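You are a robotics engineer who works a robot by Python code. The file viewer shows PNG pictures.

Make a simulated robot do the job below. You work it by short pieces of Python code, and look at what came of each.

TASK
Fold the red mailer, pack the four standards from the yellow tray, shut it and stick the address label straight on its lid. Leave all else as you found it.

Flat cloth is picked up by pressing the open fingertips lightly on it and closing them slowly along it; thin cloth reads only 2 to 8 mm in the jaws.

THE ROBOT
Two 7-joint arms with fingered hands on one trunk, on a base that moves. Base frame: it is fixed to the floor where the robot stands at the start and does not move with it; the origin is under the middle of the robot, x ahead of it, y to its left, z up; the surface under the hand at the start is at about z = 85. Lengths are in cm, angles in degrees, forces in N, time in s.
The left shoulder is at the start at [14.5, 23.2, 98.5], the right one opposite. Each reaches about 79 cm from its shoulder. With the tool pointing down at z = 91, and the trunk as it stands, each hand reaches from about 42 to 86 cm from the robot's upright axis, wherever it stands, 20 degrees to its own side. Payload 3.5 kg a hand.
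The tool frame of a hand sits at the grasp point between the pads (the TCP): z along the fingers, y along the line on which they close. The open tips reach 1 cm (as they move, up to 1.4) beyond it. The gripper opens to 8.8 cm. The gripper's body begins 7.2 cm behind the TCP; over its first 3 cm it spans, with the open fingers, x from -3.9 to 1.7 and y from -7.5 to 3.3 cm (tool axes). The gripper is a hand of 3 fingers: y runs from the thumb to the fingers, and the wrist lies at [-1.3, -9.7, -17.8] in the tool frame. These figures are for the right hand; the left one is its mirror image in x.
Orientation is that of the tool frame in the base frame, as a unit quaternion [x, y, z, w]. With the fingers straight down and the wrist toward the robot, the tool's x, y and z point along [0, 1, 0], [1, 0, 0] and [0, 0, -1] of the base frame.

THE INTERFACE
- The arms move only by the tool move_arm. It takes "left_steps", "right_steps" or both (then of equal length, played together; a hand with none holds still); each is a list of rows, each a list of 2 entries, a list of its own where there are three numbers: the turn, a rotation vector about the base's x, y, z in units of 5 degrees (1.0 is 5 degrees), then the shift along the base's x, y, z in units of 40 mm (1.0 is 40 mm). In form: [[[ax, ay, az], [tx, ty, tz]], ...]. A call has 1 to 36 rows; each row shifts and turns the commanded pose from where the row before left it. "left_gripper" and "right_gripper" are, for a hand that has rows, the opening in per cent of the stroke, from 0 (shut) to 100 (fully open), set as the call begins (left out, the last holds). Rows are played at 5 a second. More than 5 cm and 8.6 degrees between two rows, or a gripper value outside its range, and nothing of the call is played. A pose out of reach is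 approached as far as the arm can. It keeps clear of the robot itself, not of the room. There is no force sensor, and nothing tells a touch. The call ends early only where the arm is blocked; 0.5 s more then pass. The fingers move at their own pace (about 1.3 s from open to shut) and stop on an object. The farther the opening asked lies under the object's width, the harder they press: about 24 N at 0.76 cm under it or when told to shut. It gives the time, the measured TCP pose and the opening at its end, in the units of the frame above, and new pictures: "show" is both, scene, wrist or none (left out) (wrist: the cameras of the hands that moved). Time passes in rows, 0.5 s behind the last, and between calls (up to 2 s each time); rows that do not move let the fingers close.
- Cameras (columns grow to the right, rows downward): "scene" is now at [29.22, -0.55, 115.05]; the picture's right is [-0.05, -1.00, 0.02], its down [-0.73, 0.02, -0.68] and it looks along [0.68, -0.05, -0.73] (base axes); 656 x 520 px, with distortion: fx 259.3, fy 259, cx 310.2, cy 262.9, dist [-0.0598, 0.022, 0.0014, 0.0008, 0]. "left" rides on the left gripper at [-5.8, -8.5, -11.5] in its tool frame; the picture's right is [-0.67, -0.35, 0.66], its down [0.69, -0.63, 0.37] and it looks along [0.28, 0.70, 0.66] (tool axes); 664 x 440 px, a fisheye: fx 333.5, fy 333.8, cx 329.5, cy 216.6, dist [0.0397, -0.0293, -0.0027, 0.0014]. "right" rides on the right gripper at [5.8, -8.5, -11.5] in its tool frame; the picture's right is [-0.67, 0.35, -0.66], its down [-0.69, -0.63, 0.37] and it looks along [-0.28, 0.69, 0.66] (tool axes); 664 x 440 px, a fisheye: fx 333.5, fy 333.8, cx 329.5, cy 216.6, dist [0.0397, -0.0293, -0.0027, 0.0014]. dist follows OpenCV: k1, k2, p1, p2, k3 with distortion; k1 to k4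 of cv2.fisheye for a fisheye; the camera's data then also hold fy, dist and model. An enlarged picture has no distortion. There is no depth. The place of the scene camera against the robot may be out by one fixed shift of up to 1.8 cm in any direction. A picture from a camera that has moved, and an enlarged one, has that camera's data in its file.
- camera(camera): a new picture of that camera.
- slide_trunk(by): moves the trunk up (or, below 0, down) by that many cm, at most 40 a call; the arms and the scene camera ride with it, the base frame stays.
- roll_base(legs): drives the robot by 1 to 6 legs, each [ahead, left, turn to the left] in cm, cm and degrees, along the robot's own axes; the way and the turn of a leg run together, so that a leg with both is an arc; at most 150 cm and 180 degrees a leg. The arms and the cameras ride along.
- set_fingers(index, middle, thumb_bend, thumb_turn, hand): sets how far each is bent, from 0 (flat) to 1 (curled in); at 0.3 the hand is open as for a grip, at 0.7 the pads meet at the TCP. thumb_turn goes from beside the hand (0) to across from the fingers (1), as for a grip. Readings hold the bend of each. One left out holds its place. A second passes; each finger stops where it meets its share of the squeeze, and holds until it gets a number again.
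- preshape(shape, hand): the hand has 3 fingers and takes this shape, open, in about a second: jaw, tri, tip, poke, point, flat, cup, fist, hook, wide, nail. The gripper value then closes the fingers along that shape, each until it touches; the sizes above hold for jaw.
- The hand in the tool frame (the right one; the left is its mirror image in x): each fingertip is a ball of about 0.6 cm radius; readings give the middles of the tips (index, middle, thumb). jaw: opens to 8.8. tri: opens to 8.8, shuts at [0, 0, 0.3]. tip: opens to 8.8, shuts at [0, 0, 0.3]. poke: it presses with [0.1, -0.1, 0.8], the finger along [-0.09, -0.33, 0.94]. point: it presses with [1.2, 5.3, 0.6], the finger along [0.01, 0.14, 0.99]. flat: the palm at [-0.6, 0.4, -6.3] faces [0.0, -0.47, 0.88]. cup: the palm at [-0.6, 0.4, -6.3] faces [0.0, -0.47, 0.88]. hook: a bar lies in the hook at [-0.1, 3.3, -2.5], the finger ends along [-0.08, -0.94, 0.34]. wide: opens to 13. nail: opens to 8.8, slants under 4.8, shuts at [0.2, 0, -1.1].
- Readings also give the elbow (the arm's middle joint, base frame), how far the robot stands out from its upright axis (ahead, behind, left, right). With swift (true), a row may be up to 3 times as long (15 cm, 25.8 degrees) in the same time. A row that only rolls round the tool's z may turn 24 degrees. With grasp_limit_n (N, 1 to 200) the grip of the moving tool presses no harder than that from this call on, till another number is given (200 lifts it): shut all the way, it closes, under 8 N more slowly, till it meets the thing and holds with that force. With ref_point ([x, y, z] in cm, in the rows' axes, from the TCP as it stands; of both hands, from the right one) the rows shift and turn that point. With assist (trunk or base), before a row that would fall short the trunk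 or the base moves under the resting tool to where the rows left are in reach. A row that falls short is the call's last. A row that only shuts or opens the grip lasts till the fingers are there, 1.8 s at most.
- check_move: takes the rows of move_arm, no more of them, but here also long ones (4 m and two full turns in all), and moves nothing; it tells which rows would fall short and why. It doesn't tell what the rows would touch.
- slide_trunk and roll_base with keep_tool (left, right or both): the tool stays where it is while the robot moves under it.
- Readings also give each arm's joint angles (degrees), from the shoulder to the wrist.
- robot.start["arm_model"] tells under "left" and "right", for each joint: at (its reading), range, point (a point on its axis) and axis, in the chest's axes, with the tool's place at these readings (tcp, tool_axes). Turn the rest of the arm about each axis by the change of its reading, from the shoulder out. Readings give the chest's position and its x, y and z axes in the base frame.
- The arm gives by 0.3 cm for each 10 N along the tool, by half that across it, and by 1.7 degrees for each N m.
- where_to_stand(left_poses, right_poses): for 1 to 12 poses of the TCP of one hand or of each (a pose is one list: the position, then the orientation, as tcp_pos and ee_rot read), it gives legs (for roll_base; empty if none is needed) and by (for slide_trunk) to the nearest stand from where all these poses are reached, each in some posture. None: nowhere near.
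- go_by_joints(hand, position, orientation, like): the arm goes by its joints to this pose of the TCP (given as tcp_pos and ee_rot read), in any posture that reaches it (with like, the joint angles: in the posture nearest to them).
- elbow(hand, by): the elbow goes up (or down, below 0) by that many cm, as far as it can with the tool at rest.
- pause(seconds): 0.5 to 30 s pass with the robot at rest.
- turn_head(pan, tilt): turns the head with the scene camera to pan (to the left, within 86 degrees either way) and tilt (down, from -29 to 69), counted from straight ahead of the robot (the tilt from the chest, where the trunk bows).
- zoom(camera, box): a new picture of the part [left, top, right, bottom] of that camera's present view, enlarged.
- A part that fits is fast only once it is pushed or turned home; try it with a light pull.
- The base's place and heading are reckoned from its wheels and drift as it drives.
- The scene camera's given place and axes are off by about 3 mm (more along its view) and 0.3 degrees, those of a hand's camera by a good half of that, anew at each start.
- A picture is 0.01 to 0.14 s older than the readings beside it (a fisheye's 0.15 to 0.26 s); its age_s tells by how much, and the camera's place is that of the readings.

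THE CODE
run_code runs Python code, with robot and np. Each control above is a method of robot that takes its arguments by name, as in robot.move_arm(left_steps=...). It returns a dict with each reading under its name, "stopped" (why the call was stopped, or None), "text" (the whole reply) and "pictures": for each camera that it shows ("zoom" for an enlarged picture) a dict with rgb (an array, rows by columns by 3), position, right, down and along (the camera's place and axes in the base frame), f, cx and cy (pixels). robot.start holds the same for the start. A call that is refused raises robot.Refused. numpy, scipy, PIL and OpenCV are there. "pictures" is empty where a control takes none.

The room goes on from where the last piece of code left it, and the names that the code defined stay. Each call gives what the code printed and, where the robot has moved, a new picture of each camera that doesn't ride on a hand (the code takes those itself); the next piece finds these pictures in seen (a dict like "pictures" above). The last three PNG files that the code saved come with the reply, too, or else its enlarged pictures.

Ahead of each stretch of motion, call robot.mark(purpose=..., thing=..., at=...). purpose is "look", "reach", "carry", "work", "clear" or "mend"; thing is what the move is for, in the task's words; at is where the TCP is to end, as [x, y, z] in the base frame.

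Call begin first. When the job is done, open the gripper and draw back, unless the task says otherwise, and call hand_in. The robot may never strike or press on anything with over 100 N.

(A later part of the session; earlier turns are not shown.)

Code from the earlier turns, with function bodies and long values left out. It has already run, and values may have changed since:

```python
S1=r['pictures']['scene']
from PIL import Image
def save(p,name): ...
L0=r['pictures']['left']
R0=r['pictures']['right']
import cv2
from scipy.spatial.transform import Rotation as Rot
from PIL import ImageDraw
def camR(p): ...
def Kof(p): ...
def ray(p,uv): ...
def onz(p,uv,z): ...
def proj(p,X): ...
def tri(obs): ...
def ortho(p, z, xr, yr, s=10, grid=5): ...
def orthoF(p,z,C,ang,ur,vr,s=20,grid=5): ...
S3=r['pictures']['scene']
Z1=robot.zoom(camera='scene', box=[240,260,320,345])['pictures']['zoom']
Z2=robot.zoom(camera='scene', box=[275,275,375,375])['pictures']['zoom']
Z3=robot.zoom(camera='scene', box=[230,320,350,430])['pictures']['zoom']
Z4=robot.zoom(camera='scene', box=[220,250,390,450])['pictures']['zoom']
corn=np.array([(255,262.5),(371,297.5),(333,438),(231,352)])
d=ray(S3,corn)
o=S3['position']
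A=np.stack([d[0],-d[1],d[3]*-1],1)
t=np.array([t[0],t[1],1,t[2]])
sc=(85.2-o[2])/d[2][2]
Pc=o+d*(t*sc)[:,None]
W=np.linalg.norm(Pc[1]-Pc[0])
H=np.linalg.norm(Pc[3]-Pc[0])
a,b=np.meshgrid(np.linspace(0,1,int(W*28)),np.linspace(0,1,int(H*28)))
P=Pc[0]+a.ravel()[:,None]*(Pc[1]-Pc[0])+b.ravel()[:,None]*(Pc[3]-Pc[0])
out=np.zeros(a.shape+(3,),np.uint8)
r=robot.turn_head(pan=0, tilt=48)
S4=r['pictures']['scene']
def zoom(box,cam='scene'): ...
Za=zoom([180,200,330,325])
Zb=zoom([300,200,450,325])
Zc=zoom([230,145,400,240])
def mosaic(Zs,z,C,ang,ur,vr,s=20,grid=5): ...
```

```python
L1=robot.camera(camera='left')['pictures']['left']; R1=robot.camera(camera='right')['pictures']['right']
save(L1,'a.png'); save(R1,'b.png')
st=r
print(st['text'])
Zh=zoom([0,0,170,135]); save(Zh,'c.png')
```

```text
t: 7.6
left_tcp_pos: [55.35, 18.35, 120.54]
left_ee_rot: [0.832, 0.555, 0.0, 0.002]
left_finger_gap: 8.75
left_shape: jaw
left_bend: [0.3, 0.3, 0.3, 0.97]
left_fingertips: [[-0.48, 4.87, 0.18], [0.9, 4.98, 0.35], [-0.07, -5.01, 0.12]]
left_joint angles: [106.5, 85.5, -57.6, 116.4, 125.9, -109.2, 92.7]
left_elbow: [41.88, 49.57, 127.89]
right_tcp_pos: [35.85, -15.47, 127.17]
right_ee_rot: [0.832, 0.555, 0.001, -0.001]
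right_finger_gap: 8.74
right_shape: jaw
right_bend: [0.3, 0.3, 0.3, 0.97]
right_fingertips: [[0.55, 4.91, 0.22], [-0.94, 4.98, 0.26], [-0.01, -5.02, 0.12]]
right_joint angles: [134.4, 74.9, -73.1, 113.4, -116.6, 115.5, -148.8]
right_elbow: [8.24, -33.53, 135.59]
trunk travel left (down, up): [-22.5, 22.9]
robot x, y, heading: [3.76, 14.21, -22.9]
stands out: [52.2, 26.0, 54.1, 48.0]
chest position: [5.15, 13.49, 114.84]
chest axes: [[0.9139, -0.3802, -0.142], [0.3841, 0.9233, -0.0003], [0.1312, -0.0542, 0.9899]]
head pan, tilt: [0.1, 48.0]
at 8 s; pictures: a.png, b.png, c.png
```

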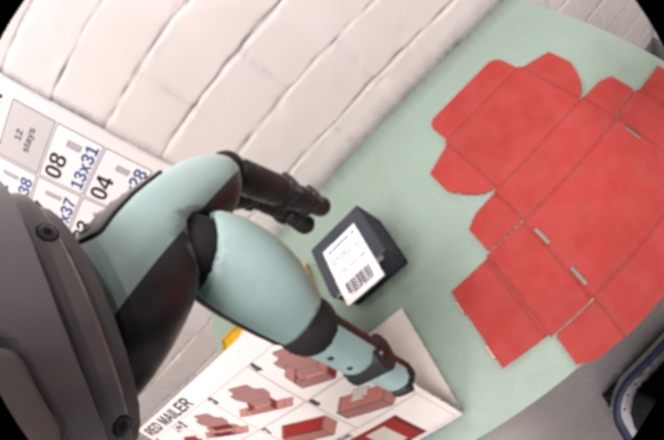

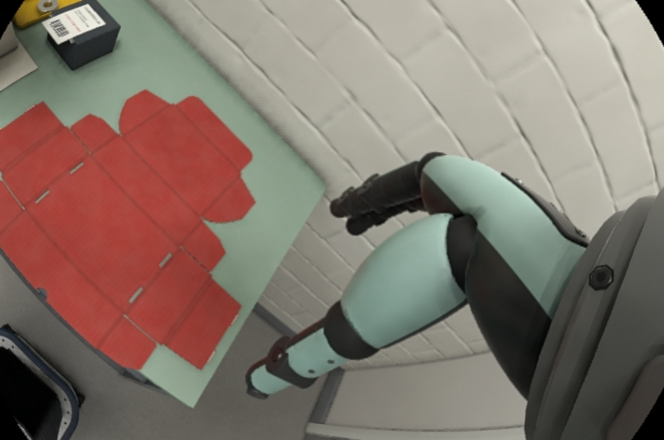

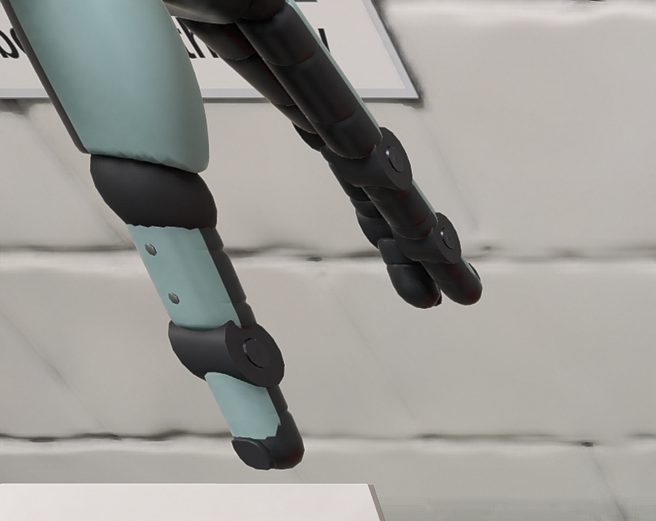

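```python
from scipy.optimize import least_squares
from scipy import ndimage as ndi
def red(p):
    a=np.asarray(p['rgb']).astype(float); return (a[...,0]-a[...,1])/(a.sum(2)+20)
# outline points from the zooms, on plane z=85.2
def outline(p,lev=0.13):
    rr=cv2.resize(red(p),None,fx=3,fy=3,interpolation=cv2.INTER_CUBIC)
    cs,_=cv2.findContours((rr>lev).astype(np.uint8),cv2.RETR_EXTERNAL,cv2.CHAIN_APPROX_NONE)
    c=max(cs,key=cv2.contourArea).reshape(-1,2).astype(float)
    c=(c+0.5)/3-0.5; h,w=red(p).shape
    return c[(c[:,0]>3)&(c[:,0]<w-4)&(c[:,1]>3)&(c[:,1]<h-4)]
Zfull=zoom([180,140,445,325])
cz=outline(Zfull); T=onz(Zfull,cz,85.2)
from scipy.spatial import cKDTree
tree=cKDTree(T[:,:2])
def fitpair(ps,z0=85.2):
    cs=[outline(p)[::6] for p in ps]
    def res(x):
        out=[]
        for p,c in zip(ps,cs):
            P=onz(p,c,x[0])[:,:2]-[50,-4]; a=x[3]; Rm=np.array([[np.cos(a),-np.sin(a)],[np.sin(a),np.cos(a)]])
            Q=(P@Rm.T)*x[4]+[50,-4]+x[1:3]
            out.append(tree.query(Q)[0])
        return np.concatenate(out)
    s=least_squares(res,[z0,0,0,0,1.],loss='cauchy',f_scale=0.1,x_scale=[1,1,1,.02,.02])
    return s.x,np.median(res(s.x))
np.set_printoptions(precision=3)
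print(fitpair([L1,R1]))
print(fitpair([L0,R0]))
# left fingertips in the zoom
def tipsW(st,h):
    R=Rot.from_quat(st[h+'_ee_rot']).as_matrix(); return np.array(st[h+'_tcp_pos'])+np.array(st[h+'_fingertips'])@R.T
tw=tipsW(st,'left'); print(tw, proj(Zh,tw))
Zr=zoom([470,0,620,70]); print(proj(Zr,tipsW(st,'right'))); save(Zr,'a.png')
print(proj(L1,tw)); print(proj(R1,tipsW(st,'right')))
print({k:v for k,v in Zr.items() if k!='rgb'},{k:v for k,v in Zh.items() if k!='rgb'})
```

```text
(array([85.599, -0.062, -0.724,  0.003,  1.02 ]), np.float64(0.07084762898474474))
(array([85.541, -0.348, -1.514, -0.008,  1.022]), np.float64(0.04625214253049201))
[[ 59.662  16.036 120.377]
 [ 60.294  17.267 120.205]
 [ 50.698  20.209 120.403]] [[450.199 291.652]
 [412.292 296.549]
 [270.457 446.145]]
[[ 27.826  94.522]
 [101.421  96.778]
 [323.391 266.652]]
[[317.454 207.406]
 [303.153 223.89 ]
 [393.05  370.57 ]]
[[338.83  202.038]
 [355.743 219.596]
 [265.016 366.044]]
{'position': array([ 17.97,   8.2 , 132.73]), 'right': array([-0.383, -0.924,  0.   ]), 'down': array([-0.768,  0.318, -0.557]), 'along': array([ 0.514, -0.213, -0.831]), 'f': 1116.2, 'cx': -714.9, 'cy': 1227.7, 'age_s': 0.039} {'position': array([ 17.97,   8.2 , 132.73]), 'right': array([-0.383, -0.924,  0.   ]), 'down': array([-0.768,  0.318, -0.557]), 'along': array([ 0.514, -0.213, -0.831]), 'f': 939.5, 'cx': 1175.5, 'cy': 999.7, 'age_s': 0.039}
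at 8 s; pictures: a.png
```

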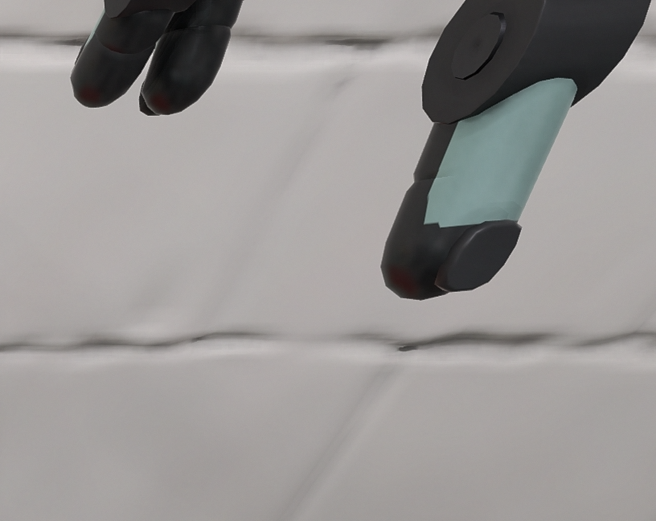

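```python
def shifted(p,s):
    q=dict(p); q['position']=np.array(p['position'],float)+s; return q
obsL=np.array([(461,283),(412,283),(272,443)]); obsR=np.array([(98,82),(170,85),(417,263)])
tl=tipsW(st,'left'); tr=tipsW(st,'right')
def res(s): return np.r_[(proj(shifted(Zh,s),tl)-obsL).ravel(),(proj(shifted(Zr,s),tr)-obsR).ravel()]
s=least_squares(res,[0,0,0.]); print(s.x,res(s.x))
cL,cR=outline(L1)[::6],outline(R1)[::6]
def res2(x):
    sh=x[:3]; z=x[3]; T=onz(shifted(Zfull,sh),cz,z); tr_=cKDTree(T[:,:2])
    a=[tr_.query(onz(L1,cL,z)[:,:2]+x[4:6])[0]*0.3,tr_.query(onz(R1,cR,z)[:,:2]+x[6:8])[0]*0.3]
    return np.concatenate(a+[res(sh)/60,x[4:8]*0.5])
s2=least_squares(res2,np.r_[s.x,85.5,0,0,0,0],loss='soft_l1',f_scale=0.05); print(s2.x,res(s2.x[:3]))
```

```text
[ 0.963  0.403 -0.326] [-3.883  6.008  6.289 11.036  1.849  4.297 -7.001 -1.264 -3.263 -1.887  5.465 -7.572]
[ 0.971  0.384 -0.446 86.814 -0.411 -0.239  0.081  0.261] [ -7.032   1.611   3.019   6.688  -2.872  -0.399  -3.634 -10.109   0.482 -10.689  12.402 -18.414]
at 8 s; pictures: none, as the robot has not moved
```

```python
SH=np.array([0.78,0.43,-0.45])
def fx(p): return shifted(p,SH)
def scene(): return fx(robot.camera(camera='scene')['pictures']['scene'])
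def zoom(box,cam='scene'):
    p=robot.zoom(camera=cam, box=[int(b) for b in box])['pictures']['zoom']
    return fx(p) if cam=='scene' else p
ZT=85.6
Za_,Zb_,Zc_=fx(Za),fx(Zb),fx(Zc)
sl=np.array([onz(Za_,(371,171),ZT),onz(Za_,(355,287.5),ZT),onz(Zb_,(257,173),ZT),onz(Zb_,(271,290),ZT)])
print(sl); C0=sl.mean(0); vv=(sl[0]+sl[1]-sl[2]-sl[3])/2; print(C0,np.linalg.norm(vv),np.degrees(np.arctan2(vv[1],vv[0]))-90)
ANG=float(np.degrees(np.arctan2(vv[1],vv[0]))-90)
mosaic([fx(S4),Zc_,Za_,Zb_],ZT,C0,ANG,(-16,38),(-30,5),s=25,grid=1).save('a.png')
```

```text
[[ 57.421   4.031  85.6  ]
 [ 50.272   7.067  85.6  ]
 [ 48.974 -16.004  85.6  ]
 [ 41.819 -12.951  85.6  ]]
[49.621 -4.464 85.6  ] 21.73625448682058 -22.87629103081106
at 8 s; pictures: a.png
```

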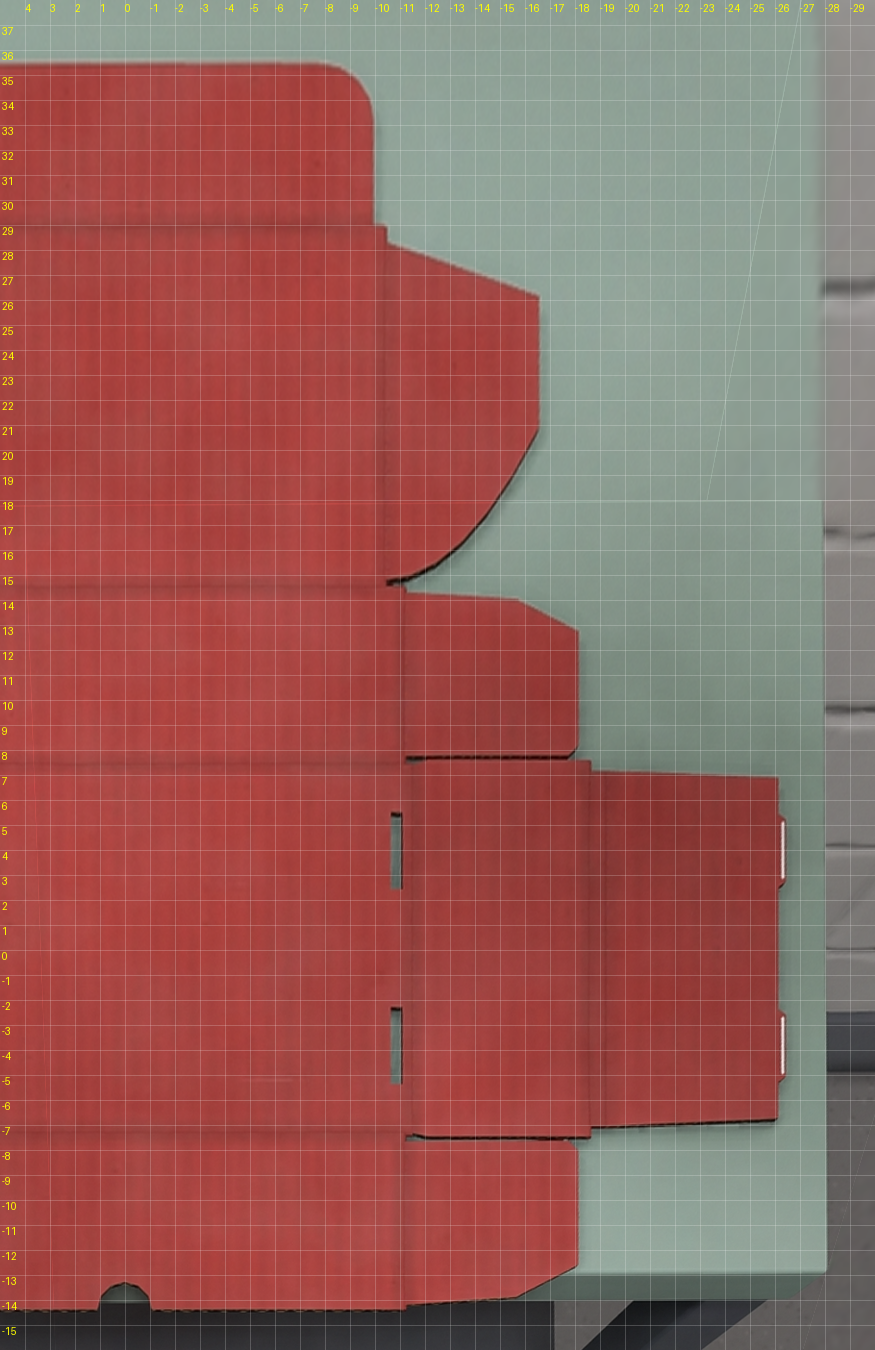

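```python
AM=robot.start['arm_model']
def toolR(st,h): return Rot.from_quat(st[h+'_ee_rot']).as_matrix()
def on_tool_x(p,uv,st,h,x):
    R=toolR(st,h); o=(np.array(p['position'])-np.array(st[h+'_tcp_pos']))@R; d=ray(p,uv)@R
    return o+d*((x-o[0])/d[:,0])[:,None]
Zh_=shifted(Zh,s.x)
print('index',on_tool_x(Zh_,[(394,160),(445,237),(290,5)],st,'left',-1.1), on_tool_x(Zh_,[(461,283)],st,'left',-0.48))
print('thumb',on_tool_x(Zh_,[(258,352)],st,'left',-0.8),on_tool_x(Zh_,[(153,190),(272,443),(100,40)],st,'left',0))
# hand camera view (left)
print('cam idx',on_tool_x(L1,[(317,206),(290,190),(235,165)],st,'left',-0.6))
print('cam thumb',on_tool_x(L1,[(398,374),(372,358),(315,328),(260,270),(205,240)],st,'left',-0.1))
Zl=zoom([80,120,440,410],'left'); save(Zl,'a.png')
Zs3=shifted(S3,s.x)
Image.fromarray(np.asarray(S3['rgb'])[110:330,290:450].astype(np.uint8)).resize((640,880),Image.LANCZOS).save('b.png')
Image.fromarray(np.asarray(S1['rgb'])[40:290,190:400].astype(np.uint8)).resize((840,1000),Image.LANCZOS).save('c.png')
```

```text
index [[-1.1    4.195 -3.1  ]
 [-1.1    4.65  -1.209]
 [-1.1    3.388 -6.255]] [[-0.48   5.215  0.141]]
thumb [[-0.8   -4.3   -1.739]] [[ 0.    -3.068 -4.471]
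 [ 0.    -4.894  0.072]
 [ 0.    -1.722 -6.613]]
cam idx [[-0.6    4.72  -0.046]
 [-0.6    4.802 -2.068]
 [-0.6    4.146 -5.687]]
cam thumb [[-0.1   -5.189  0.305]
 [-0.1   -4.487 -1.004]
 [-0.1   -3.498 -3.592]
 [-0.1   -1.51  -5.309]
 [-0.1   -1.038 -7.363]]
at 8 s; pictures: a.png, b.png, c.png
```

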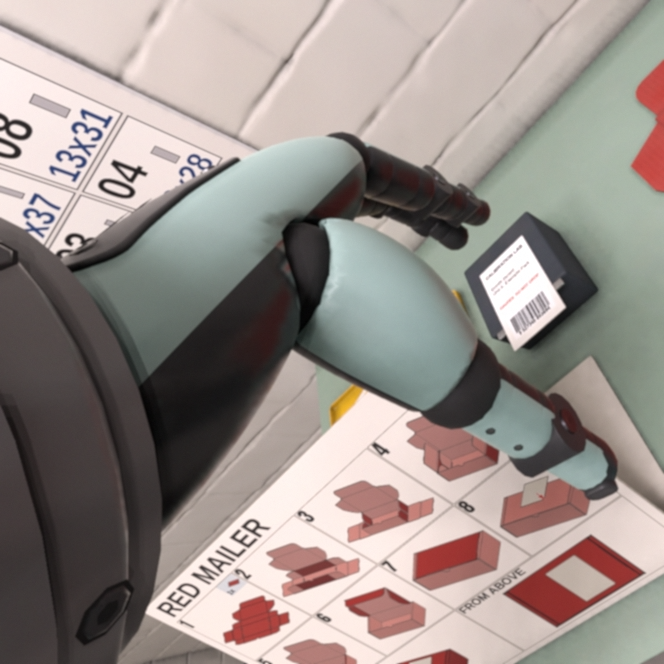

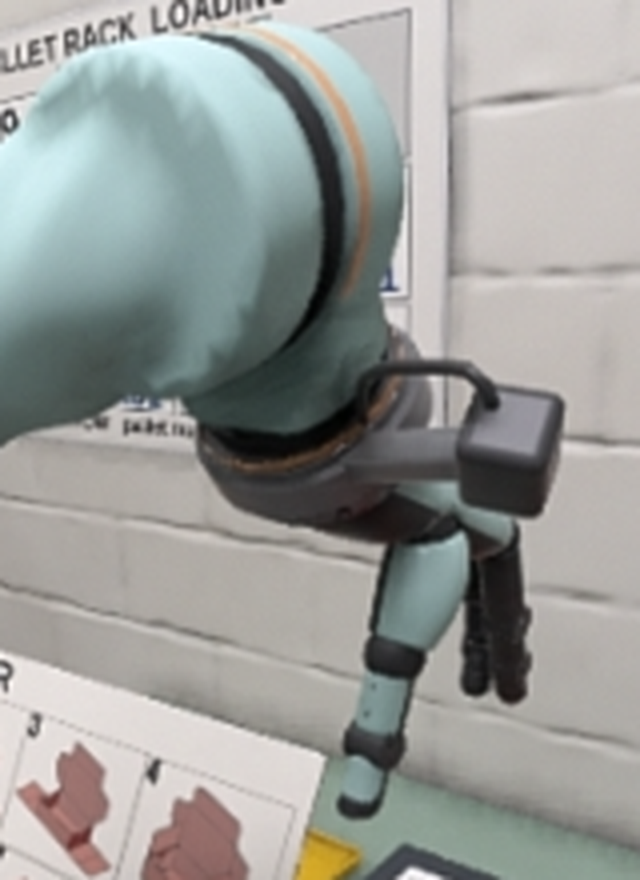

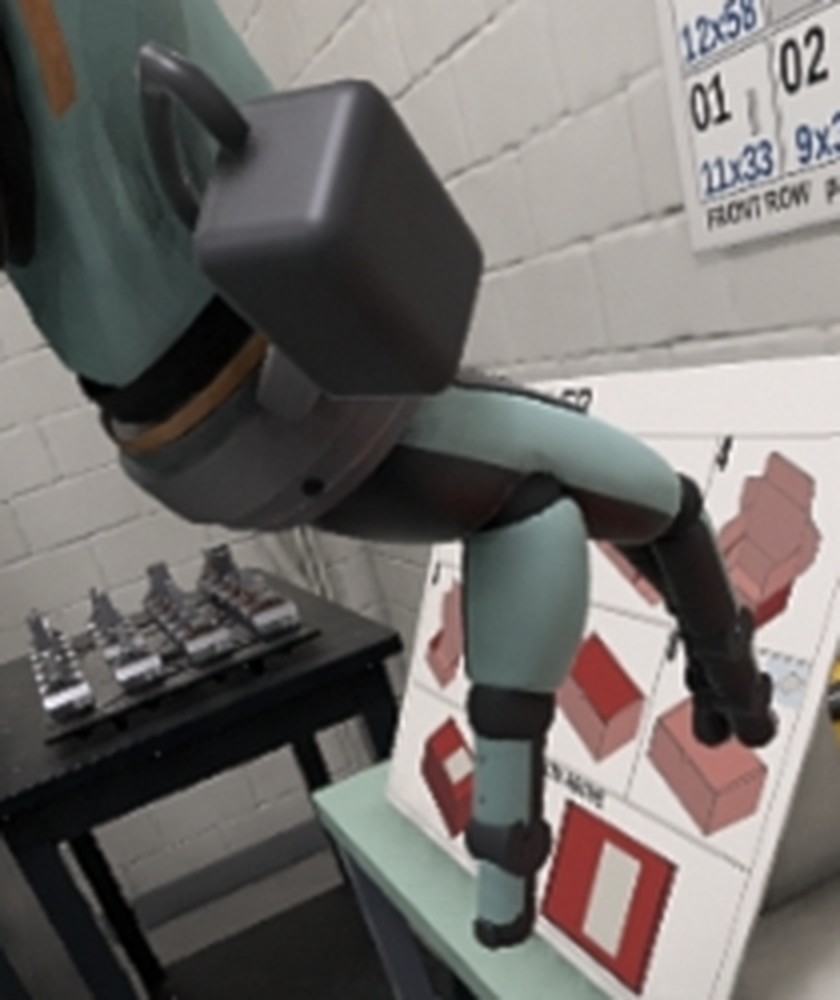

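```python
np.set_printoptions(precision=2)
O=np.array([C0[0],C0[1],ZT]); RW=Rot.from_euler('z',ANG,degrees=True).as_matrix()
def W2B(p): return O+np.asarray(p,float)@RW.T
def B2W(p): return (np.asarray(p,float)-O)@RW
R0m=np.array([[0,1,0],[1,0,0],[0,0,-1.]])
def rot(ax,a):
    ax={'u':[1,0,0],'v':[0,1,0],'z':[0,0,1]}.get(ax,ax) if isinstance(ax,str) else ax
    ax=np.array(ax,float); return Rot.from_rotvec(ax/np.linalg.norm(ax)*np.radians(a)).as_matrix()
def ori(yaw=0,pitch=0,roll=0):
    # yaw: heading of tool y; pitch>0: fingers point ahead (along that heading); roll about the heading (>0: fingers point to its left)
    return rot('z',yaw)@rot('u',roll)@rot('v',-pitch)@R0m
def FK(h,q):
    m=AM[h]; R=np.eye(3); t=np.zeros(3); pts=[]
    for i in range(7):
        p=np.array(m['point'][i]); Ri=rot(m['axis'][i],q[i]-m['at'][i]); pts.append(R@p+t)
        t=R@(p-Ri@p)+t; R=R@Ri
    return R@np.array(m['tcp'])+t, R@np.array(m['tool_axes']).T, np.array(pts)
def chestW(st):
    return B2W(st['chest position']), RW.T@np.array(st['chest axes'])
def FKW(h,q,ch):
    p,R,pts=FK(h,q); return ch[0]+ch[1]@p, ch[1]@R, ch[0]+pts@ch[1].T
def poseW(st,h): return B2W(st[h+'_tcp_pos']), RW.T@toolR(st,h)
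ch=chestW(st); print(ch)
for h in ('left','right'):
    p,R,pts=FKW(h,st[h+'_joint angles'],ch); print(p,poseW(st,h)[0],pts[3],B2W(st[h+'_elbow']))
def IK(h,p,R,ch,q0,w=0.01):
    lo,hi=np.array(AM[h]['range']).T; q0=np.clip(np.array(q0,float),lo+2.1,hi-2.1)
    def f(q):
        a,b,_=FKW(h,q,ch); return np.r_[a-p,20*Rot.from_matrix(b@R.T).as_rotvec(),w*0.1*(q-q0)]
    s=least_squares(f,q0,bounds=(lo+2,hi-2),max_nfev=60); return s.x,np.linalg.norm(f(s.x)[:6])
```

```text
(array([-47.95,  -0.75,  29.24]), array([[ 0.69, -0.71, -0.13],
       [ 0.71,  0.7 , -0.06],
       [ 0.13, -0.05,  0.99]]))
[-36.89  45.4   45.54] [-3.59 23.25 34.94] [-71.38  44.44  44.42] [-28.14  46.77  42.29]
[-14.35  13.63  52.6 ] [ -8.41 -15.49  41.57] [ -9.1  -19.16  56.83] [-26.83 -42.87  49.99]
at 8 s; pictures: none, as the robot has not moved
```

```python
def chestW(st):
    return B2W(st['chest position']), RW.T@np.array(st['chest axes']).T
ch=chestW(st); print(ch)
for h in ('left','right'):
    p,R,pts=FKW(h,st[h+'_joint angles'],ch); print(p,poseW(st,h)[0],pts[3],B2W(st[h+'_elbow']),np.degrees(Rot.from_matrix(R@poseW(st,h)[1].T).magnitude()))
rng=np.random.default_rng(0)
def sols(h,p,R,ch,n=14):
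    out=[]; lo,hi=np.array(AM[h]['range']).T
    for i in range(n):
        q,e=IK(h,np.array(p,float),R,ch,rng.uniform(lo,hi),w=0.002)
        if e<0.3: out.append((q,FKW(h,q,ch)[2]))
    return out
def frame(y,z):
    z=np.array(z,float); z/=np.linalg.norm(z); y=np.array(y,float); y-=z*(y@z); y/=np.linalg.norm(y); return np.stack([np.cross(y,z),y,z],1)
Bc=np.array([-7.4,-18,0]); ch2=(ch[0]+[0,-14,0],ch[1])
Rp=frame([0,0,-1],[0,1,0]); Rp=rot('u',20)@Rp
tip=Bc+[18.5,-11,-0.9]; p=tip-Rp@[0,4.9,0.2]
print('palm up',p)
for q,pts in sols('right',p,Rp,ch2): print(q.round(),pts[3],pts[5])
Rl=rot('v',-35)@ori(-90)
print('left hold'); 
for q,pts in sols('left',Bc+[0,3.5,0.8],Rl,ch2): print(q.round(),pts[3],pts[5])
```

```text
(array([-47.95,  -0.75,  29.24]), array([[ 0.99, -0.01,  0.14],
       [ 0.  ,  1.  ,  0.  ],
       [-0.14, -0.  ,  0.99]]))
[-4.26 23.18 35.2 ] [-3.59 23.25 34.94] [-28.35  46.91  42.12] [-28.14  46.77  42.29] 0.17791881126726522
[ -9.16 -15.55  41.81] [ -8.41 -15.49  41.57] [-27.14 -42.63  49.8 ] [-26.83 -42.87  49.99] 0.3011942317125406
palm up [ 11.1  -30.86   3.64]
[  58.   26.   -6.   27. -117.  113. -139.] [-17.49 -46.6   14.42] [  9.83 -50.89   6.66]
[  58.   27.  -10.   28. -113.  112. -139.] [-17.49 -46.8   14.53] [  9.83 -50.89   6.66]
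[  62.   35.  -49.   28.  -69.  101. -138.] [-17.01 -48.7   16.65] [  9.83 -50.89   6.66]
[  66.   37.  -66.   28.  -51.   98. -141.] [-16.58 -49.02  17.8 ] [  9.83 -50.89   6.66]
[  61.   34.  -40.   28.  -79.  103. -138.] [-17.19 -48.4   16.08] [  9.83 -50.89   6.66]
[  65.   13.   63.   28.   82. -137.  123.] [-16.18 -41.83  14.81] [  9.84 -50.89   6.66]
left hold
[ 25.  13. -32. 123.  54. -93. -23.] [-32.84  13.3    0.86] [-16.56  -4.81  16.1 ]
[ 22.   9. -29. 123.  53. -96. -26.] [-33.99  11.64   0.26] [-16.56  -4.81  16.09]
[ 116.   33. -130.  124.    5.  -47.   93.] [-13.51  11.24  39.73] [-16.55  -4.81  16.1 ]
[ 11. -21. -14. 122. 155. 110.  57.] [-40.89  -2.43   1.02] [-16.55  -4.81  16.09]
[  17.   -2.  -23.  123.   52. -102.  -35.] [-37.     6.57  -0.57] [-16.56  -4.81  16.1 ]
at 8 s; pictures: none, as the robot has not moved
```

```python
for uv in [(497,273),(519,333),(600,470),(372,378),(135,375)]:
    print(uv,B2W(onz(fx(S4),uv,0.0)))
print('table far right corner',B2W(onz(fx(S4),(399,141),85.45)),'near',B2W(onz(fx(S4),(453,307),85.45)))
print('card',B2W(onz(fx(S4),(148,288),85.5)),B2W(onz(fx(S4),(175,221),85.5)))
print('card top',B2W(tri([(fx(S4),(98,127)),(fx(S3),(371,297.5))])[0]))
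Zt=zoom([340,270,480,390]); save(Zt,'a.png')
Zt2=zoom([90,140,220,230]); save(Zt2,'b.png')
```

```text
(497, 273) [  48.57 -113.96  -85.6 ]
(519, 333) [  10.93 -111.09  -85.6 ]
(600, 470) [ -45.5  -118.03  -85.6 ]
(372, 378) [-10.92 -29.3  -85.6 ]
(135, 375) [-11.23  85.73 -85.6 ]
table far right corner [ 46.12 -28.4   -0.15] near [-12.46 -28.08  -0.15]
card [-8.68 34.03 -0.1 ] [10.17 33.98 -0.1 ]
card top [ 7.55 35.18 25.26]
at 8 s; pictures: a.png, b.png
```

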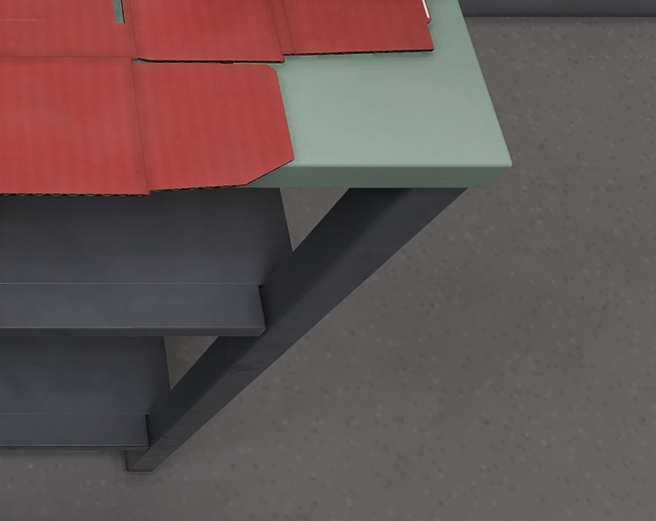

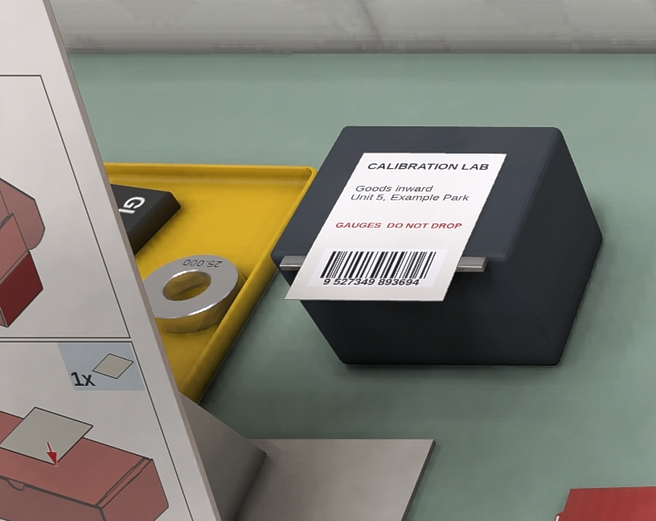

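```python
from scipy.spatial.transform import Slerp
from scipy.interpolate import PchipInterpolator
HS=('left','right'); cmd={}
def sync(r,hs=HS):
    global st
    st=r
    for h in hs: cmd[h]=poseW(r,h)
def path(start,wps,n=None,step=3.6,astep=7.0,ease=True,smooth=True):
    P=[np.array(start[0],float)]+[np.array(w[0],float) for w in wps]; Rs=[start[1]]+[w[1] for w in wps]
    d=[max(np.linalg.norm(P[i+1]-P[i])/step,np.degrees(Rot.from_matrix(Rs[i+1]@Rs[i].T).magnitude())/astep,1e-3) for i in range(len(wps))]
    s=np.r_[0,np.cumsum(d)]
    if n is None: n=int(np.ceil(s[-1]*1.02))+(1 if ease and s[-1]>1.5 else 0)
    n=max(n,1); w=np.ones(n)
    if ease and n>=3: w[0]=w[-1]=0.5
    t=np.minimum(np.cumsum(w)/w.sum()*s[-1],s[-1])
    pp=PchipInterpolator(s,np.array(P))(t) if smooth and len(P)>2 else np.stack([np.interp(t,s,np.array(P)[:,k]) for k in range(3)],1)
    rr=Slerp(s,Rot.from_matrix(np.array(Rs)))(t).as_matrix()
    return list(zip(pp,rr))
def rows(h,poses,start=None):
    p,R=start or cmd[h]; out=[]
    for q,Q in poses:
        out.append([(np.degrees(RW@Rot.from_matrix(Q@R.T).as_rotvec())/5).tolist(),(RW@(np.array(q)-p)/4).tolist()]); p,R=np.array(q),Q
    return out
def pad(a,n): return a+[a[-1]]*(n-len(a))
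def report(r):
    if r.get('stopped'): print('STOPPED',r['stopped'])
    for h in HS:
        p,R=poseW(r,h); e=p-cmd[h][0]; a=np.degrees(Rot.from_matrix(R@cmd[h][1].T).as_rotvec())
        print(h,'tcp',p,'err',e,'aerr',a.round(1),'gap',r[h+'_finger_gap'],'bend',r[h+'_bend'],'elbow',B2W(r[h+'_elbow']).round(),'q',np.round(r[h+'_joint angles']))
        print('    tips',tips(r,h).tolist())
    print('t',r['t'],'chest',B2W(r['chest position']))
def tips(r,h):
    p,R=poseW(r,h); return (p+np.array(r[h+'_fingertips'])@R.T).round(2)
def go(left=None,right=None,lg=None,rg=None,check=False,quiet=False,**kw):
    global st
    n=max(len(left or []),len(right or [])); a={}
    if left: left=pad(list(left),n); a['left_steps']=rows('left',left)
    if right: right=pad(list(right),n); a['right_steps']=rows('right',right)
    if check:
        t=robot.check_move(**a)['text']; print(n,'rows:',t[:900]); return
    if lg is not None: a['left_gripper']=lg
    if rg is not None: a['right_gripper']=rg
    r=robot.move_arm(**a,**kw); st=r
    if left: cmd['left']=(np.array(left[-1][0],float),left[-1][1])
    if right: cmd['right']=(np.array(right[-1][0],float),right[-1][1])
    if not quiet or r.get('stopped'): report(r)
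    if r.get('stopped'): print(r['text'][:600])
    return r
def mark(purpose,thing,p): robot.mark(purpose=purpose,thing=thing,at=[round(float(x),1) for x in W2B(p)])
mark('reach','red mailer',[0,3.5,1])
r=robot.roll_base(legs=[[0,-15.5,0]]); sync(r); report(r); print(r['robot x, y, heading'],B2W(list(r['robot x, y, heading'][:2])+[0]))
S5=fx(r['pictures']['scene'])
```

```text
left tcp [-3.63  7.84 35.05] err [0. 0. 0.] aerr [0. 0. 0.] gap 8.75 bend [0.3, 0.3, 0.3, 0.97] elbow [-28.  32.  42.] q [ 106.   86.  -58.  116.  126. -109.   93.]
    tips [[1.25, 7.38, 34.89], [1.35, 8.76, 34.72], [-8.63, 7.76, 34.91]]
right tcp [ -8.5  -30.86  41.58] err [0. 0. 0.] aerr [0. 0. 0.] gap 8.74 bend [0.3, 0.3, 0.3, 0.97] elbow [-27. -58.  50.] q [ 134.   75.  -73.  113. -117.  116. -149.]
    tips [[-3.6, -30.28, 41.36], [-3.52, -31.77, 41.31], [-13.52, -30.89, 41.46]]
t 9.6 chest [-47.7  -16.05  29.34]
[-1.74, -0.14, -22.6] [-49.   -15.98 -85.6 ]
at 10 s; pictures: scene
```

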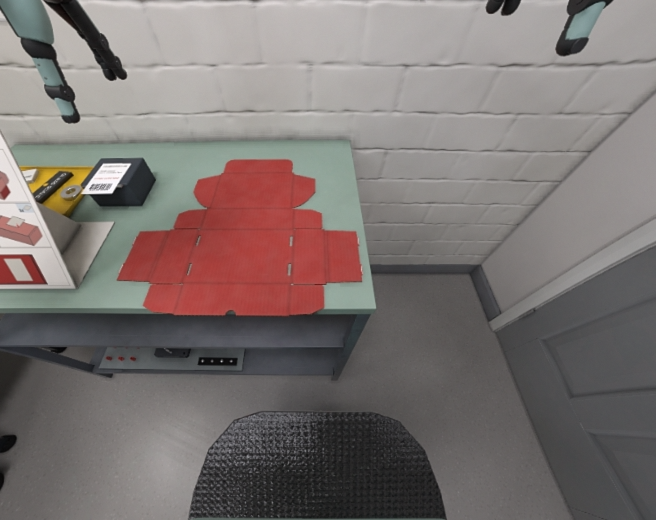

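```python
def T4(R=np.eye(3),t=(0,0,0)):
    M=np.eye(4); M[:3,:3]=R; M[:3,3]=t; return M
def ap(M,P): P=np.atleast_2d(np.array(P,float)); return P@M[:3,:3].T+M[:3,3]
BOX=dict(u=0,v=0,yaw=0,z=0,F=0,B=0,L=0,T=0,eFl=0,eFr=0,eBl=0,eBr=0,Sl=0,Sr=0,al=0,ar=0,bl=0,br=0,Wl=0,Wr=0)
def panels(b):
    M0=T4(rot('z',b['yaw']),(b['u'],b['v'],b['z'])); out={}
    def poly(M,pts): return ap(M,[(x,y,0) for x,y in pts])
    out['base']=poly(M0,[(-7.35,-11.48),(7.35,-11.48),(7.35,11.48),(-7.35,11.48)])
    MF=M0@T4(rot('v',b['F']),(-7.35,0,0)); MB=M0@T4(rot('v',-b['B']),(7.35,0,0))
    out['F']=poly(MF,[(0,-11.15),(-7.03,-11.15),(-7.03,-1.05),(-6.3,-.8),(-5.95,0),(-6.3,.8),(-7.03,1.05),(-7.03,11.15),(0,11.15)])
    out['B']=poly(MB,[(0,-11.15),(7.2,-11.15),(7.2,11.15),(0,11.15)])
    ML=MB@T4(rot('v',-b['L']),(7.2,0,0)); out['L']=poly(ML,[(0,-10.45),(14.4,-10.45),(14.4,10.45),(0,10.45)])
    MT=ML@T4(rot('v',-b['T']),(14.4,0,0)); out['T']=poly(MT,[(0,-9.96),(4.3,-9.96),(5.9,-9.3),(6.55,-7.7),(6.55,7.7),(5.9,9.3),(4.3,9.96),(0,9.96)])
    ear=[(0.3,0),(0.3,6.6),(0.65,7),(5.35,7),(6.6,4.5),(6.9,0)]
    for k,sg in (('l',1),('r',-1)):
        out['eF'+k]=poly(MF@T4(rot('u',sg*b['eF'+k]),(0,sg*11.12,0)),[(-a,sg*c) for a,c in ear])
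        out['eB'+k]=poly(MB@T4(rot('u',sg*b['eB'+k]),(0,sg*11.12,0)),[(a+.05,sg*c) for a,c in ear])
        MS=M0@T4(rot('u',sg*b['S'+k]),(0,sg*11.48,0)); out['S'+k]=poly(MS,[(-7.55,0),(-7.55,sg*7.12),(7.55,sg*7.12),(7.55,0)])
        Ma=MS@T4(rot('u',sg*b['a'+k]),(0,sg*7.12,0)); out['a'+k]=poly(Ma,[(-7.15,0),(-7.15,sg*.65),(7.15,sg*.65),(7.15,0)])
        Mb=Ma@T4(rot('u',sg*b['b'+k]),(0,sg*.65,0)); out['b'+k]=poly(Mb,[(-7.15,0),(-6.85,sg*6.87),(6.85,sg*6.87),(7.15,0)])
        out['W'+k]=poly(ML@T4(rot('u',sg*b['W'+k]),(0,sg*10.4,0)),[(r_,sg*d_) for r_,d_ in [(0.2,0),(0.35,1),(0.85,2),(1.7,3),(3.0,4),(4.3,5),(6.3,6.15),(11.6,6.15),(13.75,0)]])
        for j,uu in enumerate((-3.88,3.88)): out['slot%s%d'%(k,j)]=poly(M0,[(uu-1.5,sg*10.65),(uu+1.5,sg*10.65),(uu+1.5,sg*11.1),(uu-1.5,sg*11.1)])
    return out
def overlay(p,b=None,name='a.png',pts=None,k=1.5,only=None,lines=None):
    a=np.asarray(p['rgb']).astype(np.uint8); im=Image.fromarray(a).resize((int(a.shape[1]*k),int(a.shape[0]*k)),Image.LANCZOS); d=ImageDraw.Draw(im,'RGBA')
    def ln(Q,col):
        Q=np.concatenate([np.linspace(Q[i],Q[i+1],6) for i in range(len(Q)-1)]); uv=(proj(p,W2B(Q))+.5)*k-.5
        if (np.abs(uv)<6000).all(): d.line([tuple(x) for x in uv],fill=col,width=1)
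    if b:
        for n,P in panels(b).items():
            if only is None or n in only: ln(np.vstack([P,P[:1]]),(0,255,255,190))
    for Q in (lines or []): ln(np.array(Q,float),(255,255,0,200))
    if pts is not None:
        for x,y in (proj(p,W2B(pts))+.5)*k-.5: d.ellipse([x-3,y-3,x+3,y+3],outline=(255,255,0))
    im.save(name)
def pW(p,uv,z=0): return B2W(onz(p,uv,ZT+z))
def triW(obs):
    X,e=tri(obs); return B2W(X),e
def zoomW(P,cam='scene',m=10,ref=None):
    ref=ref or (scene() if cam=='scene' else robot.camera(camera=cam)['pictures'][cam])
    uv=proj(ref,W2B(P)); h,w=np.asarray(ref['rgb']).shape[:2]
    return zoom([max(uv[:,0].min()-m,0),max(uv[:,1].min()-m,0),min(uv[:,0].max()+m,w),min(uv[:,1].max()+m,h)],cam)
def allpts(b,keys=None): return np.vstack([P for n,P in panels(b).items() if keys is None or n in keys])
Z=zoomW(allpts(BOX)); 
def edgepts(b,keys):
    out=[]
    for n,P in panels(b).items():
        if n in keys:
            for i in range(len(P)):
                A,Bq=P[i],P[(i+1)%len(P)]; out.append(np.linspace(A,Bq,max(2,int(np.linalg.norm(A-Bq)*25))))
    return np.vstack(out)
def fitflat(p,b0,z=0,free_z=False):
    c=outline(p)[::5]; E=edgepts(dict(b0,u=0,v=0,yaw=0),[n for n in panels(b0) if 'slot' not in n]); tr_=cKDTree(E[:,:2])
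    def f(x):
        P=pW(p,c,x[3] if free_z else z); Q=(P-[x[0],x[1],0])@rot('z',x[2]); return tr_.query(Q[:,:2])[0]
    s=least_squares(f,[b0['u'],b0['v'],b0['yaw'],z],loss='cauchy',f_scale=0.1); return s.x,np.median(f(s.x))
x,e=fitflat(Z,BOX); print(x,e); BOX.update(u=x[0],v=x[1],yaw=x[2]); overlay(Z,BOX)
print(pW(S5,(375,308),-.15),pW(S5,(351,141),-.15))
```

```text
[0.02 0.34 0.06 0.  ] 0.03881083529729784
[-12.6  -27.73  -0.15] [ 45.75 -27.94  -0.15]
at 10 s; pictures: a.png
```

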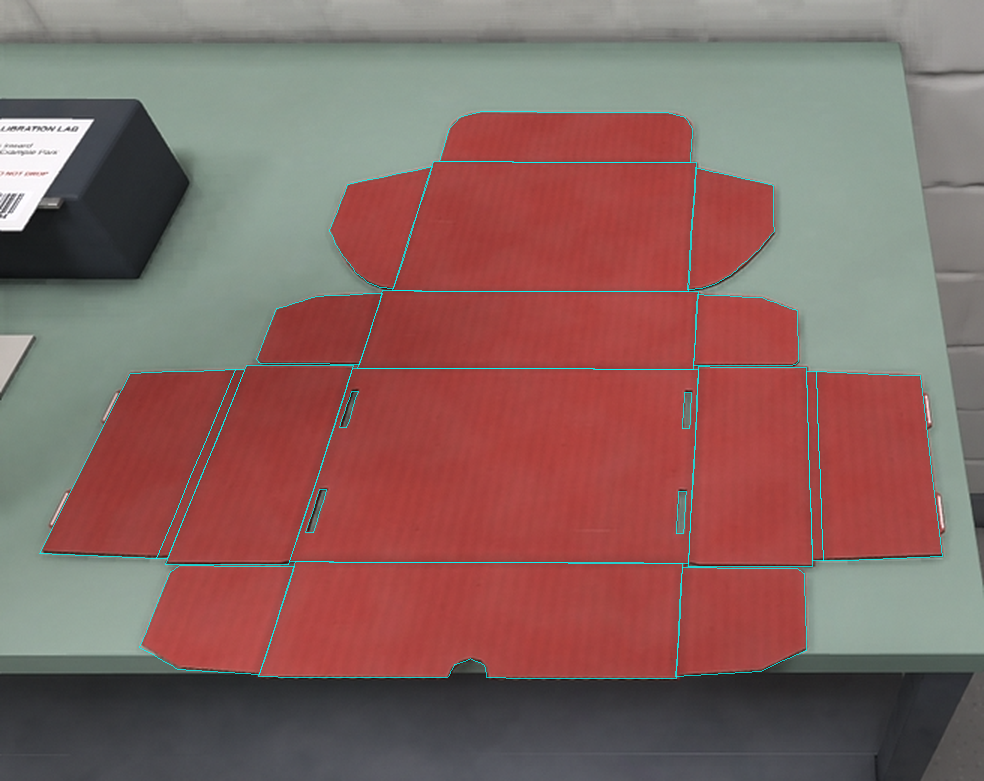

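```python
def tipsT(g):
    a=0.6+4.35*g/100; z=0.25+0.35*(1-(g/50-1)**2)
    return np.array([[0.5,a,z],[-0.9,a,z+.05],[0,-a-.07,z-.05]])
def handS(h,p,R,g=100,tp=None):
    tp=tipsT(g) if tp is None else np.array(tp,float)*([-1,1,1] if h=='left' else [1,1,1]); S=[]
    def cap(nm,a,b,ra,rb,n=8):
        for t in np.linspace(0,1,n): S.append((nm,np.array(a)*(1-t)+np.array(b)*t,ra*(1-t)+rb*t))
    for nm,m,t in (('idx',(0.7,2.6,-6.6),tp[0]),('mid',(-1.3,2.6,-6.7),tp[1])):
        m=np.array(m); d=t-m; L=np.linalg.norm(d); bul=np.sqrt(max(7.35**2-L*L,0))/2*.6; nrm=np.array([0,d[2],-d[1]])/L
        k=m+d*.5+nrm*bul; cap(nm,m,k,.8,.72,6); cap(nm,k,t,.72,.6,7); S[-1]=(nm+'tip',)+S[-1][1:]
    b=np.array([0.2,-1.3,-7.6]); k=b+(tp[2]-b)*.47+[0,-.2-.8*(1-abs(tp[2][1])/5),0]
    cap('th',b,k,1.3,1.0,5); cap('th',k,tp[2],.85,.62,7); S[-1]=('thtip',)+S[-1][1:]
    for x in (-1.3,0.6): cap('palm',(x,2.2,-7),(x,-3.8,-10.2),1.1,1.4,6)
    c=np.array([-1.3,-4.9,-11.4])
    for a in np.radians(np.arange(0,360,30)): S.append(('flange',c+2.7*(np.cos(a)*np.array([1,0,0])+np.sin(a)*np.array([0,.8,-.6])),1.0))
    S.append(('wrist',np.array([-1.3,-7.4,-14.8]),3.4)); S.append(('wrist',np.array([-1.3,-9.7,-17.8]),4.6)); S.append(('cam',np.array([6.1,-9.4,-12.4]),2.3)); S.append(('cam',np.array([3.5,-7.5,-12]),1.0))
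    Cc=np.array([s[1] for s in S])*([-1,1,1] if h=='left' else [1,1,1])
    return [s[0] for s in S], np.array(p)+Cc@R.T, np.array([s[2] for s in S])
def dist_poly(C,P):
    n=np.zeros(3)
    for i in range(len(P)): n+=np.cross(P[i]-P[0],P[(i+1)%len(P)]-P[0])
    n/=np.linalg.norm(n); e1=(P[1]-P[0])/np.linalg.norm(P[1]-P[0]); e2=np.cross(n,e1)
    Q=np.c_[(P-P[0])@e1,(P-P[0])@e2].astype(np.float32); X=np.c_[(C-P[0])@e1,(C-P[0])@e2]; hgt=(C-P[0])@n
    ins=np.array([cv2.pointPolygonTest(Q,(float(a),float(b)),True) for a,b in X])
    return np.sqrt(hgt**2+np.minimum(ins,0)**2)
TAB=dict(u0=-12.7,v0=-27.75,z=-0.15)
def clear(h,pose,b,g=100,tp=None,lim=1.0,skip=(),table=True):
    nm,C,Rr=handS(h,pose[0],pose[1],g,tp); out={}
    D={n:dist_poly(C,P)-Rr-0.07 for n,P in panels(b).items() if 'slot' not in n and n not in skip}
    if table:
        q=np.c_[np.maximum(TAB['u0']-C[:,0],0),np.maximum(TAB['v0']-C[:,1],0),np.maximum(np.maximum(C[:,2]-TAB['z'],-2.8-C[:,2]),0)]
        D['table']=np.linalg.norm(q,axis=1)-Rr
    for n,d in D.items():
        for i in np.where(d<lim)[0]:
            k=nm[i]+'/'+n; out[k]=round(float(min(out.get(k,9),d[i])),2)
    return out
def hh(pl,pr,gl=100,gr=100,tl=None,tr=None):
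    a=handS('left',*pl,gl,tl); b=handS('right',*pr,gr,tr); D=np.linalg.norm(a[1][:,None]-b[1][None],axis=2)-a[2][:,None]-b[2][None]
    i,j=np.unravel_index(D.argmin(),D.shape); return round(D[i,j],1),a[0][i],b[0][j]
def bW(b,p): return np.array([b['u'],b['v'],b['z']])+rot('z',b['yaw'])@np.array(p,float)
def at(tipW,R,tt): return (np.array(tipW,float)-R@np.array(tt,float),R)
B1=dict(BOX,u=-7.3,v=-17.8,yaw=0)
RL1=rot('v',-40)@ori(-90)
PL1=at(bW(B1,[1.5,0,0.6]),RL1,[-0.5,2.8,0.6])
def lidpose(b,th,rho=11.3,vv=-10.6,k=0.75,off=0.75):
    a=np.radians(th); tip=bW(b,[7.35+rho*np.cos(a)+off*np.sin(a),vv,rho*np.sin(a)-off*np.cos(a)])
    R=rot('z',b['yaw'])@rot('v',-k*th)@rot('u',22)@frame([0,0,-1],[0,1,0])
    return at(tip,R,[-0.2,4.93,0.25])
for th in (0,10,30,60,90,110,125):
    b=dict(B1,B=th); pr=lidpose(B1,th,vv=-10.9 if th==0 else -9.8)
    print(th,pr[0],clear('right',pr,b,100),'| L',clear('left',PL1,b,50,skip=('base',),table=False),hh(PL1,pr,50,100))
hov=at([1.5,0.3,2.6],RL1,[-0.5,2.8,0.6]); pre=lidpose(B1,0,vv=-22,off=1.6)
pl=path(cmd['left'],[hov],n=16); pr=path(cmd['right'],[pre],n=22)
go(pl,pr,check=True)
```

```text
0 [ 11.55 -30.78   3.73] {'idx/L': 0.66, 'idxtip/L': 0.22, 'mid/L': 0.59, 'midtip/L': 0.18, 'idx/Wr': 0.17, 'idxtip/Wr': 0.1, 'mid/Wr': 0.1, 'midtip/Wr': 0.08, 'idx/table': 0.92, 'idxtip/table': 0.34, 'mid/table': 0.89, 'midtip/table': 0.3} | L {} (np.float64(17.7), 'midtip', 'midtip')
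10 [ 10.92 -29.68   5.69] {'idx/L': 0.2, 'idxtip/L': 0.13, 'mid/L': 0.06, 'midtip/L': 0.05, 'idx/Wr': 0.2, 'idxtip/Wr': 0.33, 'mid/Wr': 0.07, 'midtip/Wr': 0.3, 'palm/Wr': 0.67, 'idx/table': 0.81, 'idxtip/table': 0.85, 'mid/table': 0.69, 'midtip/table': 0.68} | L {} (np.float64(17.0), 'midtip', 'midtip')
30 [  8.68 -29.68   9.21] {'idx/L': 0.27, 'idxtip/L': 0.19, 'mid/L': 0.0, 'midtip/L': -0.01, 'idx/Wr': 0.27, 'idxtip/Wr': 0.38, 'mid/Wr': 0.0, 'midtip/Wr': 0.26, 'palm/Wr': 0.72} | L {} (np.float64(16.4), 'midtip', 'midtip')
60 [  3.32 -29.68  12.72] {'idx/L': 0.35, 'idxtip/L': 0.28, 'mid/L': -0.09, 'midtip/L': -0.1, 'idx/Wr': 0.35, 'idxtip/Wr': 0.46, 'mid/Wr': -0.09, 'midtip/Wr': 0.2, 'palm/Wr': 0.79} | L {} (np.float64(15.0), 'midtip', 'midtip')
90 [ -3.26 -29.68  13.2 ] {'idx/L': 0.44, 'idxtip/L': 0.37, 'mid/L': -0.19, 'midtip/L': -0.19, 'idx/Wr': 0.44, 'idxtip/Wr': 0.53, 'mid/Wr': -0.19, 'midtip/Wr': 0.14, 'palm/Wr': 0.87} | L {} (np.float64(12.5), 'mid', 'midtip')
110 [ -7.52 -29.68  11.66] {'idx/L': 0.49, 'idxtip/L': 0.42, 'mid/L': -0.25, 'midtip/L': -0.24, 'idx/Wr': 0.49, 'idxtip/Wr': 0.58, 'mid/Wr': -0.26, 'midtip/Wr': 0.11, 'palm/Wr': 0.92} | L {} (np.float64(10.4), 'mid', 'midtip')
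125 [-10.3  -29.68   9.59] {'idx/L': 0.53, 'idxtip/L': 0.46, 'mid/L': -0.29, 'midtip/L': -0.28, 'idx/Wr': 0.53, 'idxtip/Wr': 0.61, 'mid/Wr': -0.32, 'midtip/Wr': 0.09, 'palm/Wr': 0.96} | L {'flange/L': -0.06, 'wrist/L': 0.11, 'wrist/T': 0.29, 'wrist/Wl': 0.03} (np.float64(9.2), 'mid', 'midtip')
22 rows: right hand would fall short: row 20, 21, 22 (row 20: the arm is stretched; short by 0.4 cm and 1.0 degrees; the last pose is in reach with the trunk moved by -10.0 cm; with assist the robot looks for a place from which the rows are in reach)
left fingertips at the last pose, as now bent (base frame): [[50.0, -6.4, 88.6], [51.1, -6.9, 89.4], [54.2, 2.6, 89.0]]
right fingertips at the last pose, as now bent (base frame): [[45.3, -45.7, 84.2], [44.0, -45.0, 84.2], [43.3, -49.0, 93.4]]
at 10 s; pictures: scene
```

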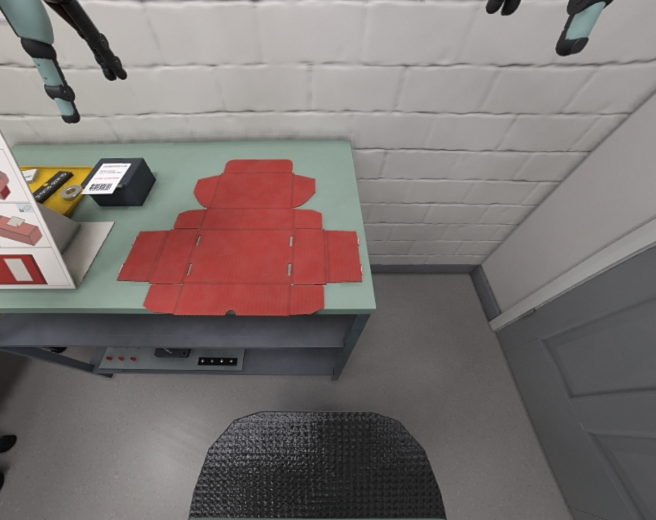

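```python
def lidpose(b,th,rho=11.3,vv=-10.6,k=0.8,off=0.75,yw=-14):
    a=np.radians(th); tip=bW(b,[7.35+rho*np.cos(a)+off*np.sin(a),vv,rho*np.sin(a)-off*np.cos(a)])
    R=rot('z',b['yaw'])@rot('v',-k*th)@rot('z',yw)@rot('u',23)@frame([0,0,-1],[0,1,0])
    return at(tip,R,[-0.2,4.93,0.25])
for th in (0,30,90,120):
    b=dict(B1,B=th); pr=lidpose(B1,th,vv=-10.9 if th==0 else -9.8); print(th,clear('right',pr,b,100,lim=1.5))
pre=lidpose(B1,0,vv=-20,off=1.8,rho=10.8)
pl=path(cmd['left'],[hov],n=20); pr=path(cmd['right'],[pre],n=20)
print([round(float(np.min(handS('right',*p)[1][:,2])),1) for p in pr]); print([clear('right',p,BOX,lim=2.5) for p in pr])
go(pl,pr,check=True)
```

```text
0 {'idx/L': 0.79, 'idxtip/L': 0.31, 'mid/L': 0.45, 'midtip/L': 0.11, 'idx/Wr': 0.18, 'idxtip/Wr': 0.1, 'mid/Wr': 0.11, 'midtip/Wr': 0.08, 'idx/table': 1.08, 'idxtip/table': 0.51, 'mid/table': 0.7, 'midtip/table': 0.13}
30 {'idx/L': 0.25, 'idxtip/L': 0.17, 'mid/L': 0.02, 'midtip/L': 0.01, 'mid/eBr': 1.39, 'palm/eBr': 1.11, 'idx/Wr': 0.24, 'idxtip/Wr': 0.28, 'mid/Wr': 0.03, 'midtip/Wr': 0.4, 'palm/Wr': 1.49}
90 {'idx/L': 0.35, 'idxtip/L': 0.31, 'mid/L': -0.16, 'midtip/L': -0.13, 'mid/eBr': 1.21, 'palm/eBr': 1.04, 'idx/Wr': 0.35, 'idxtip/Wr': 0.4, 'mid/Wr': -0.33, 'midtip/Wr': 0.31, 'palm/Wr': 1.43}
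120 {'idx/L': 0.4, 'idxtip/L': 0.37, 'mid/L': -0.24, 'midtip/L': -0.19, 'mid/eBr': 1.22, 'palm/eBr': 1.11, 'flange/br': 1.45, 'wrist/br': 0.85, 'idx/Wr': 0.32, 'idxtip/Wr': 0.46, 'mid/Wr': -0.54, 'midtip/Wr': 0.28, 'palm/Wr': 1.39}
[40.0, 37.5, 35.0, 32.5, 30.0, 27.6, 25.1, 22.7, 20.3, 17.9, 15.6, 13.4, 11.2, 9.0, 6.9, 4.9, 2.9, 0.9, -1.3, -2.4]
[{}, {}, {}, {}, {}, {}, {}, {}, {}, {}, {}, {}, {}, {}, {}, {}, {}, {}, {}, {}]
20 rows: every row is in reach
left fingertips at the last pose, as now bent (base frame): [[50.0, -6.4, 88.5], [51.1, -6.9, 89.3], [54.2, 2.7, 88.9]]
right fingertips at the last pose, as now bent (base frame): [[45.5, -43.9, 84.0], [44.4, -42.9, 83.9], [42.7, -46.7, 93.0]]
at 10 s; pictures: scene
```

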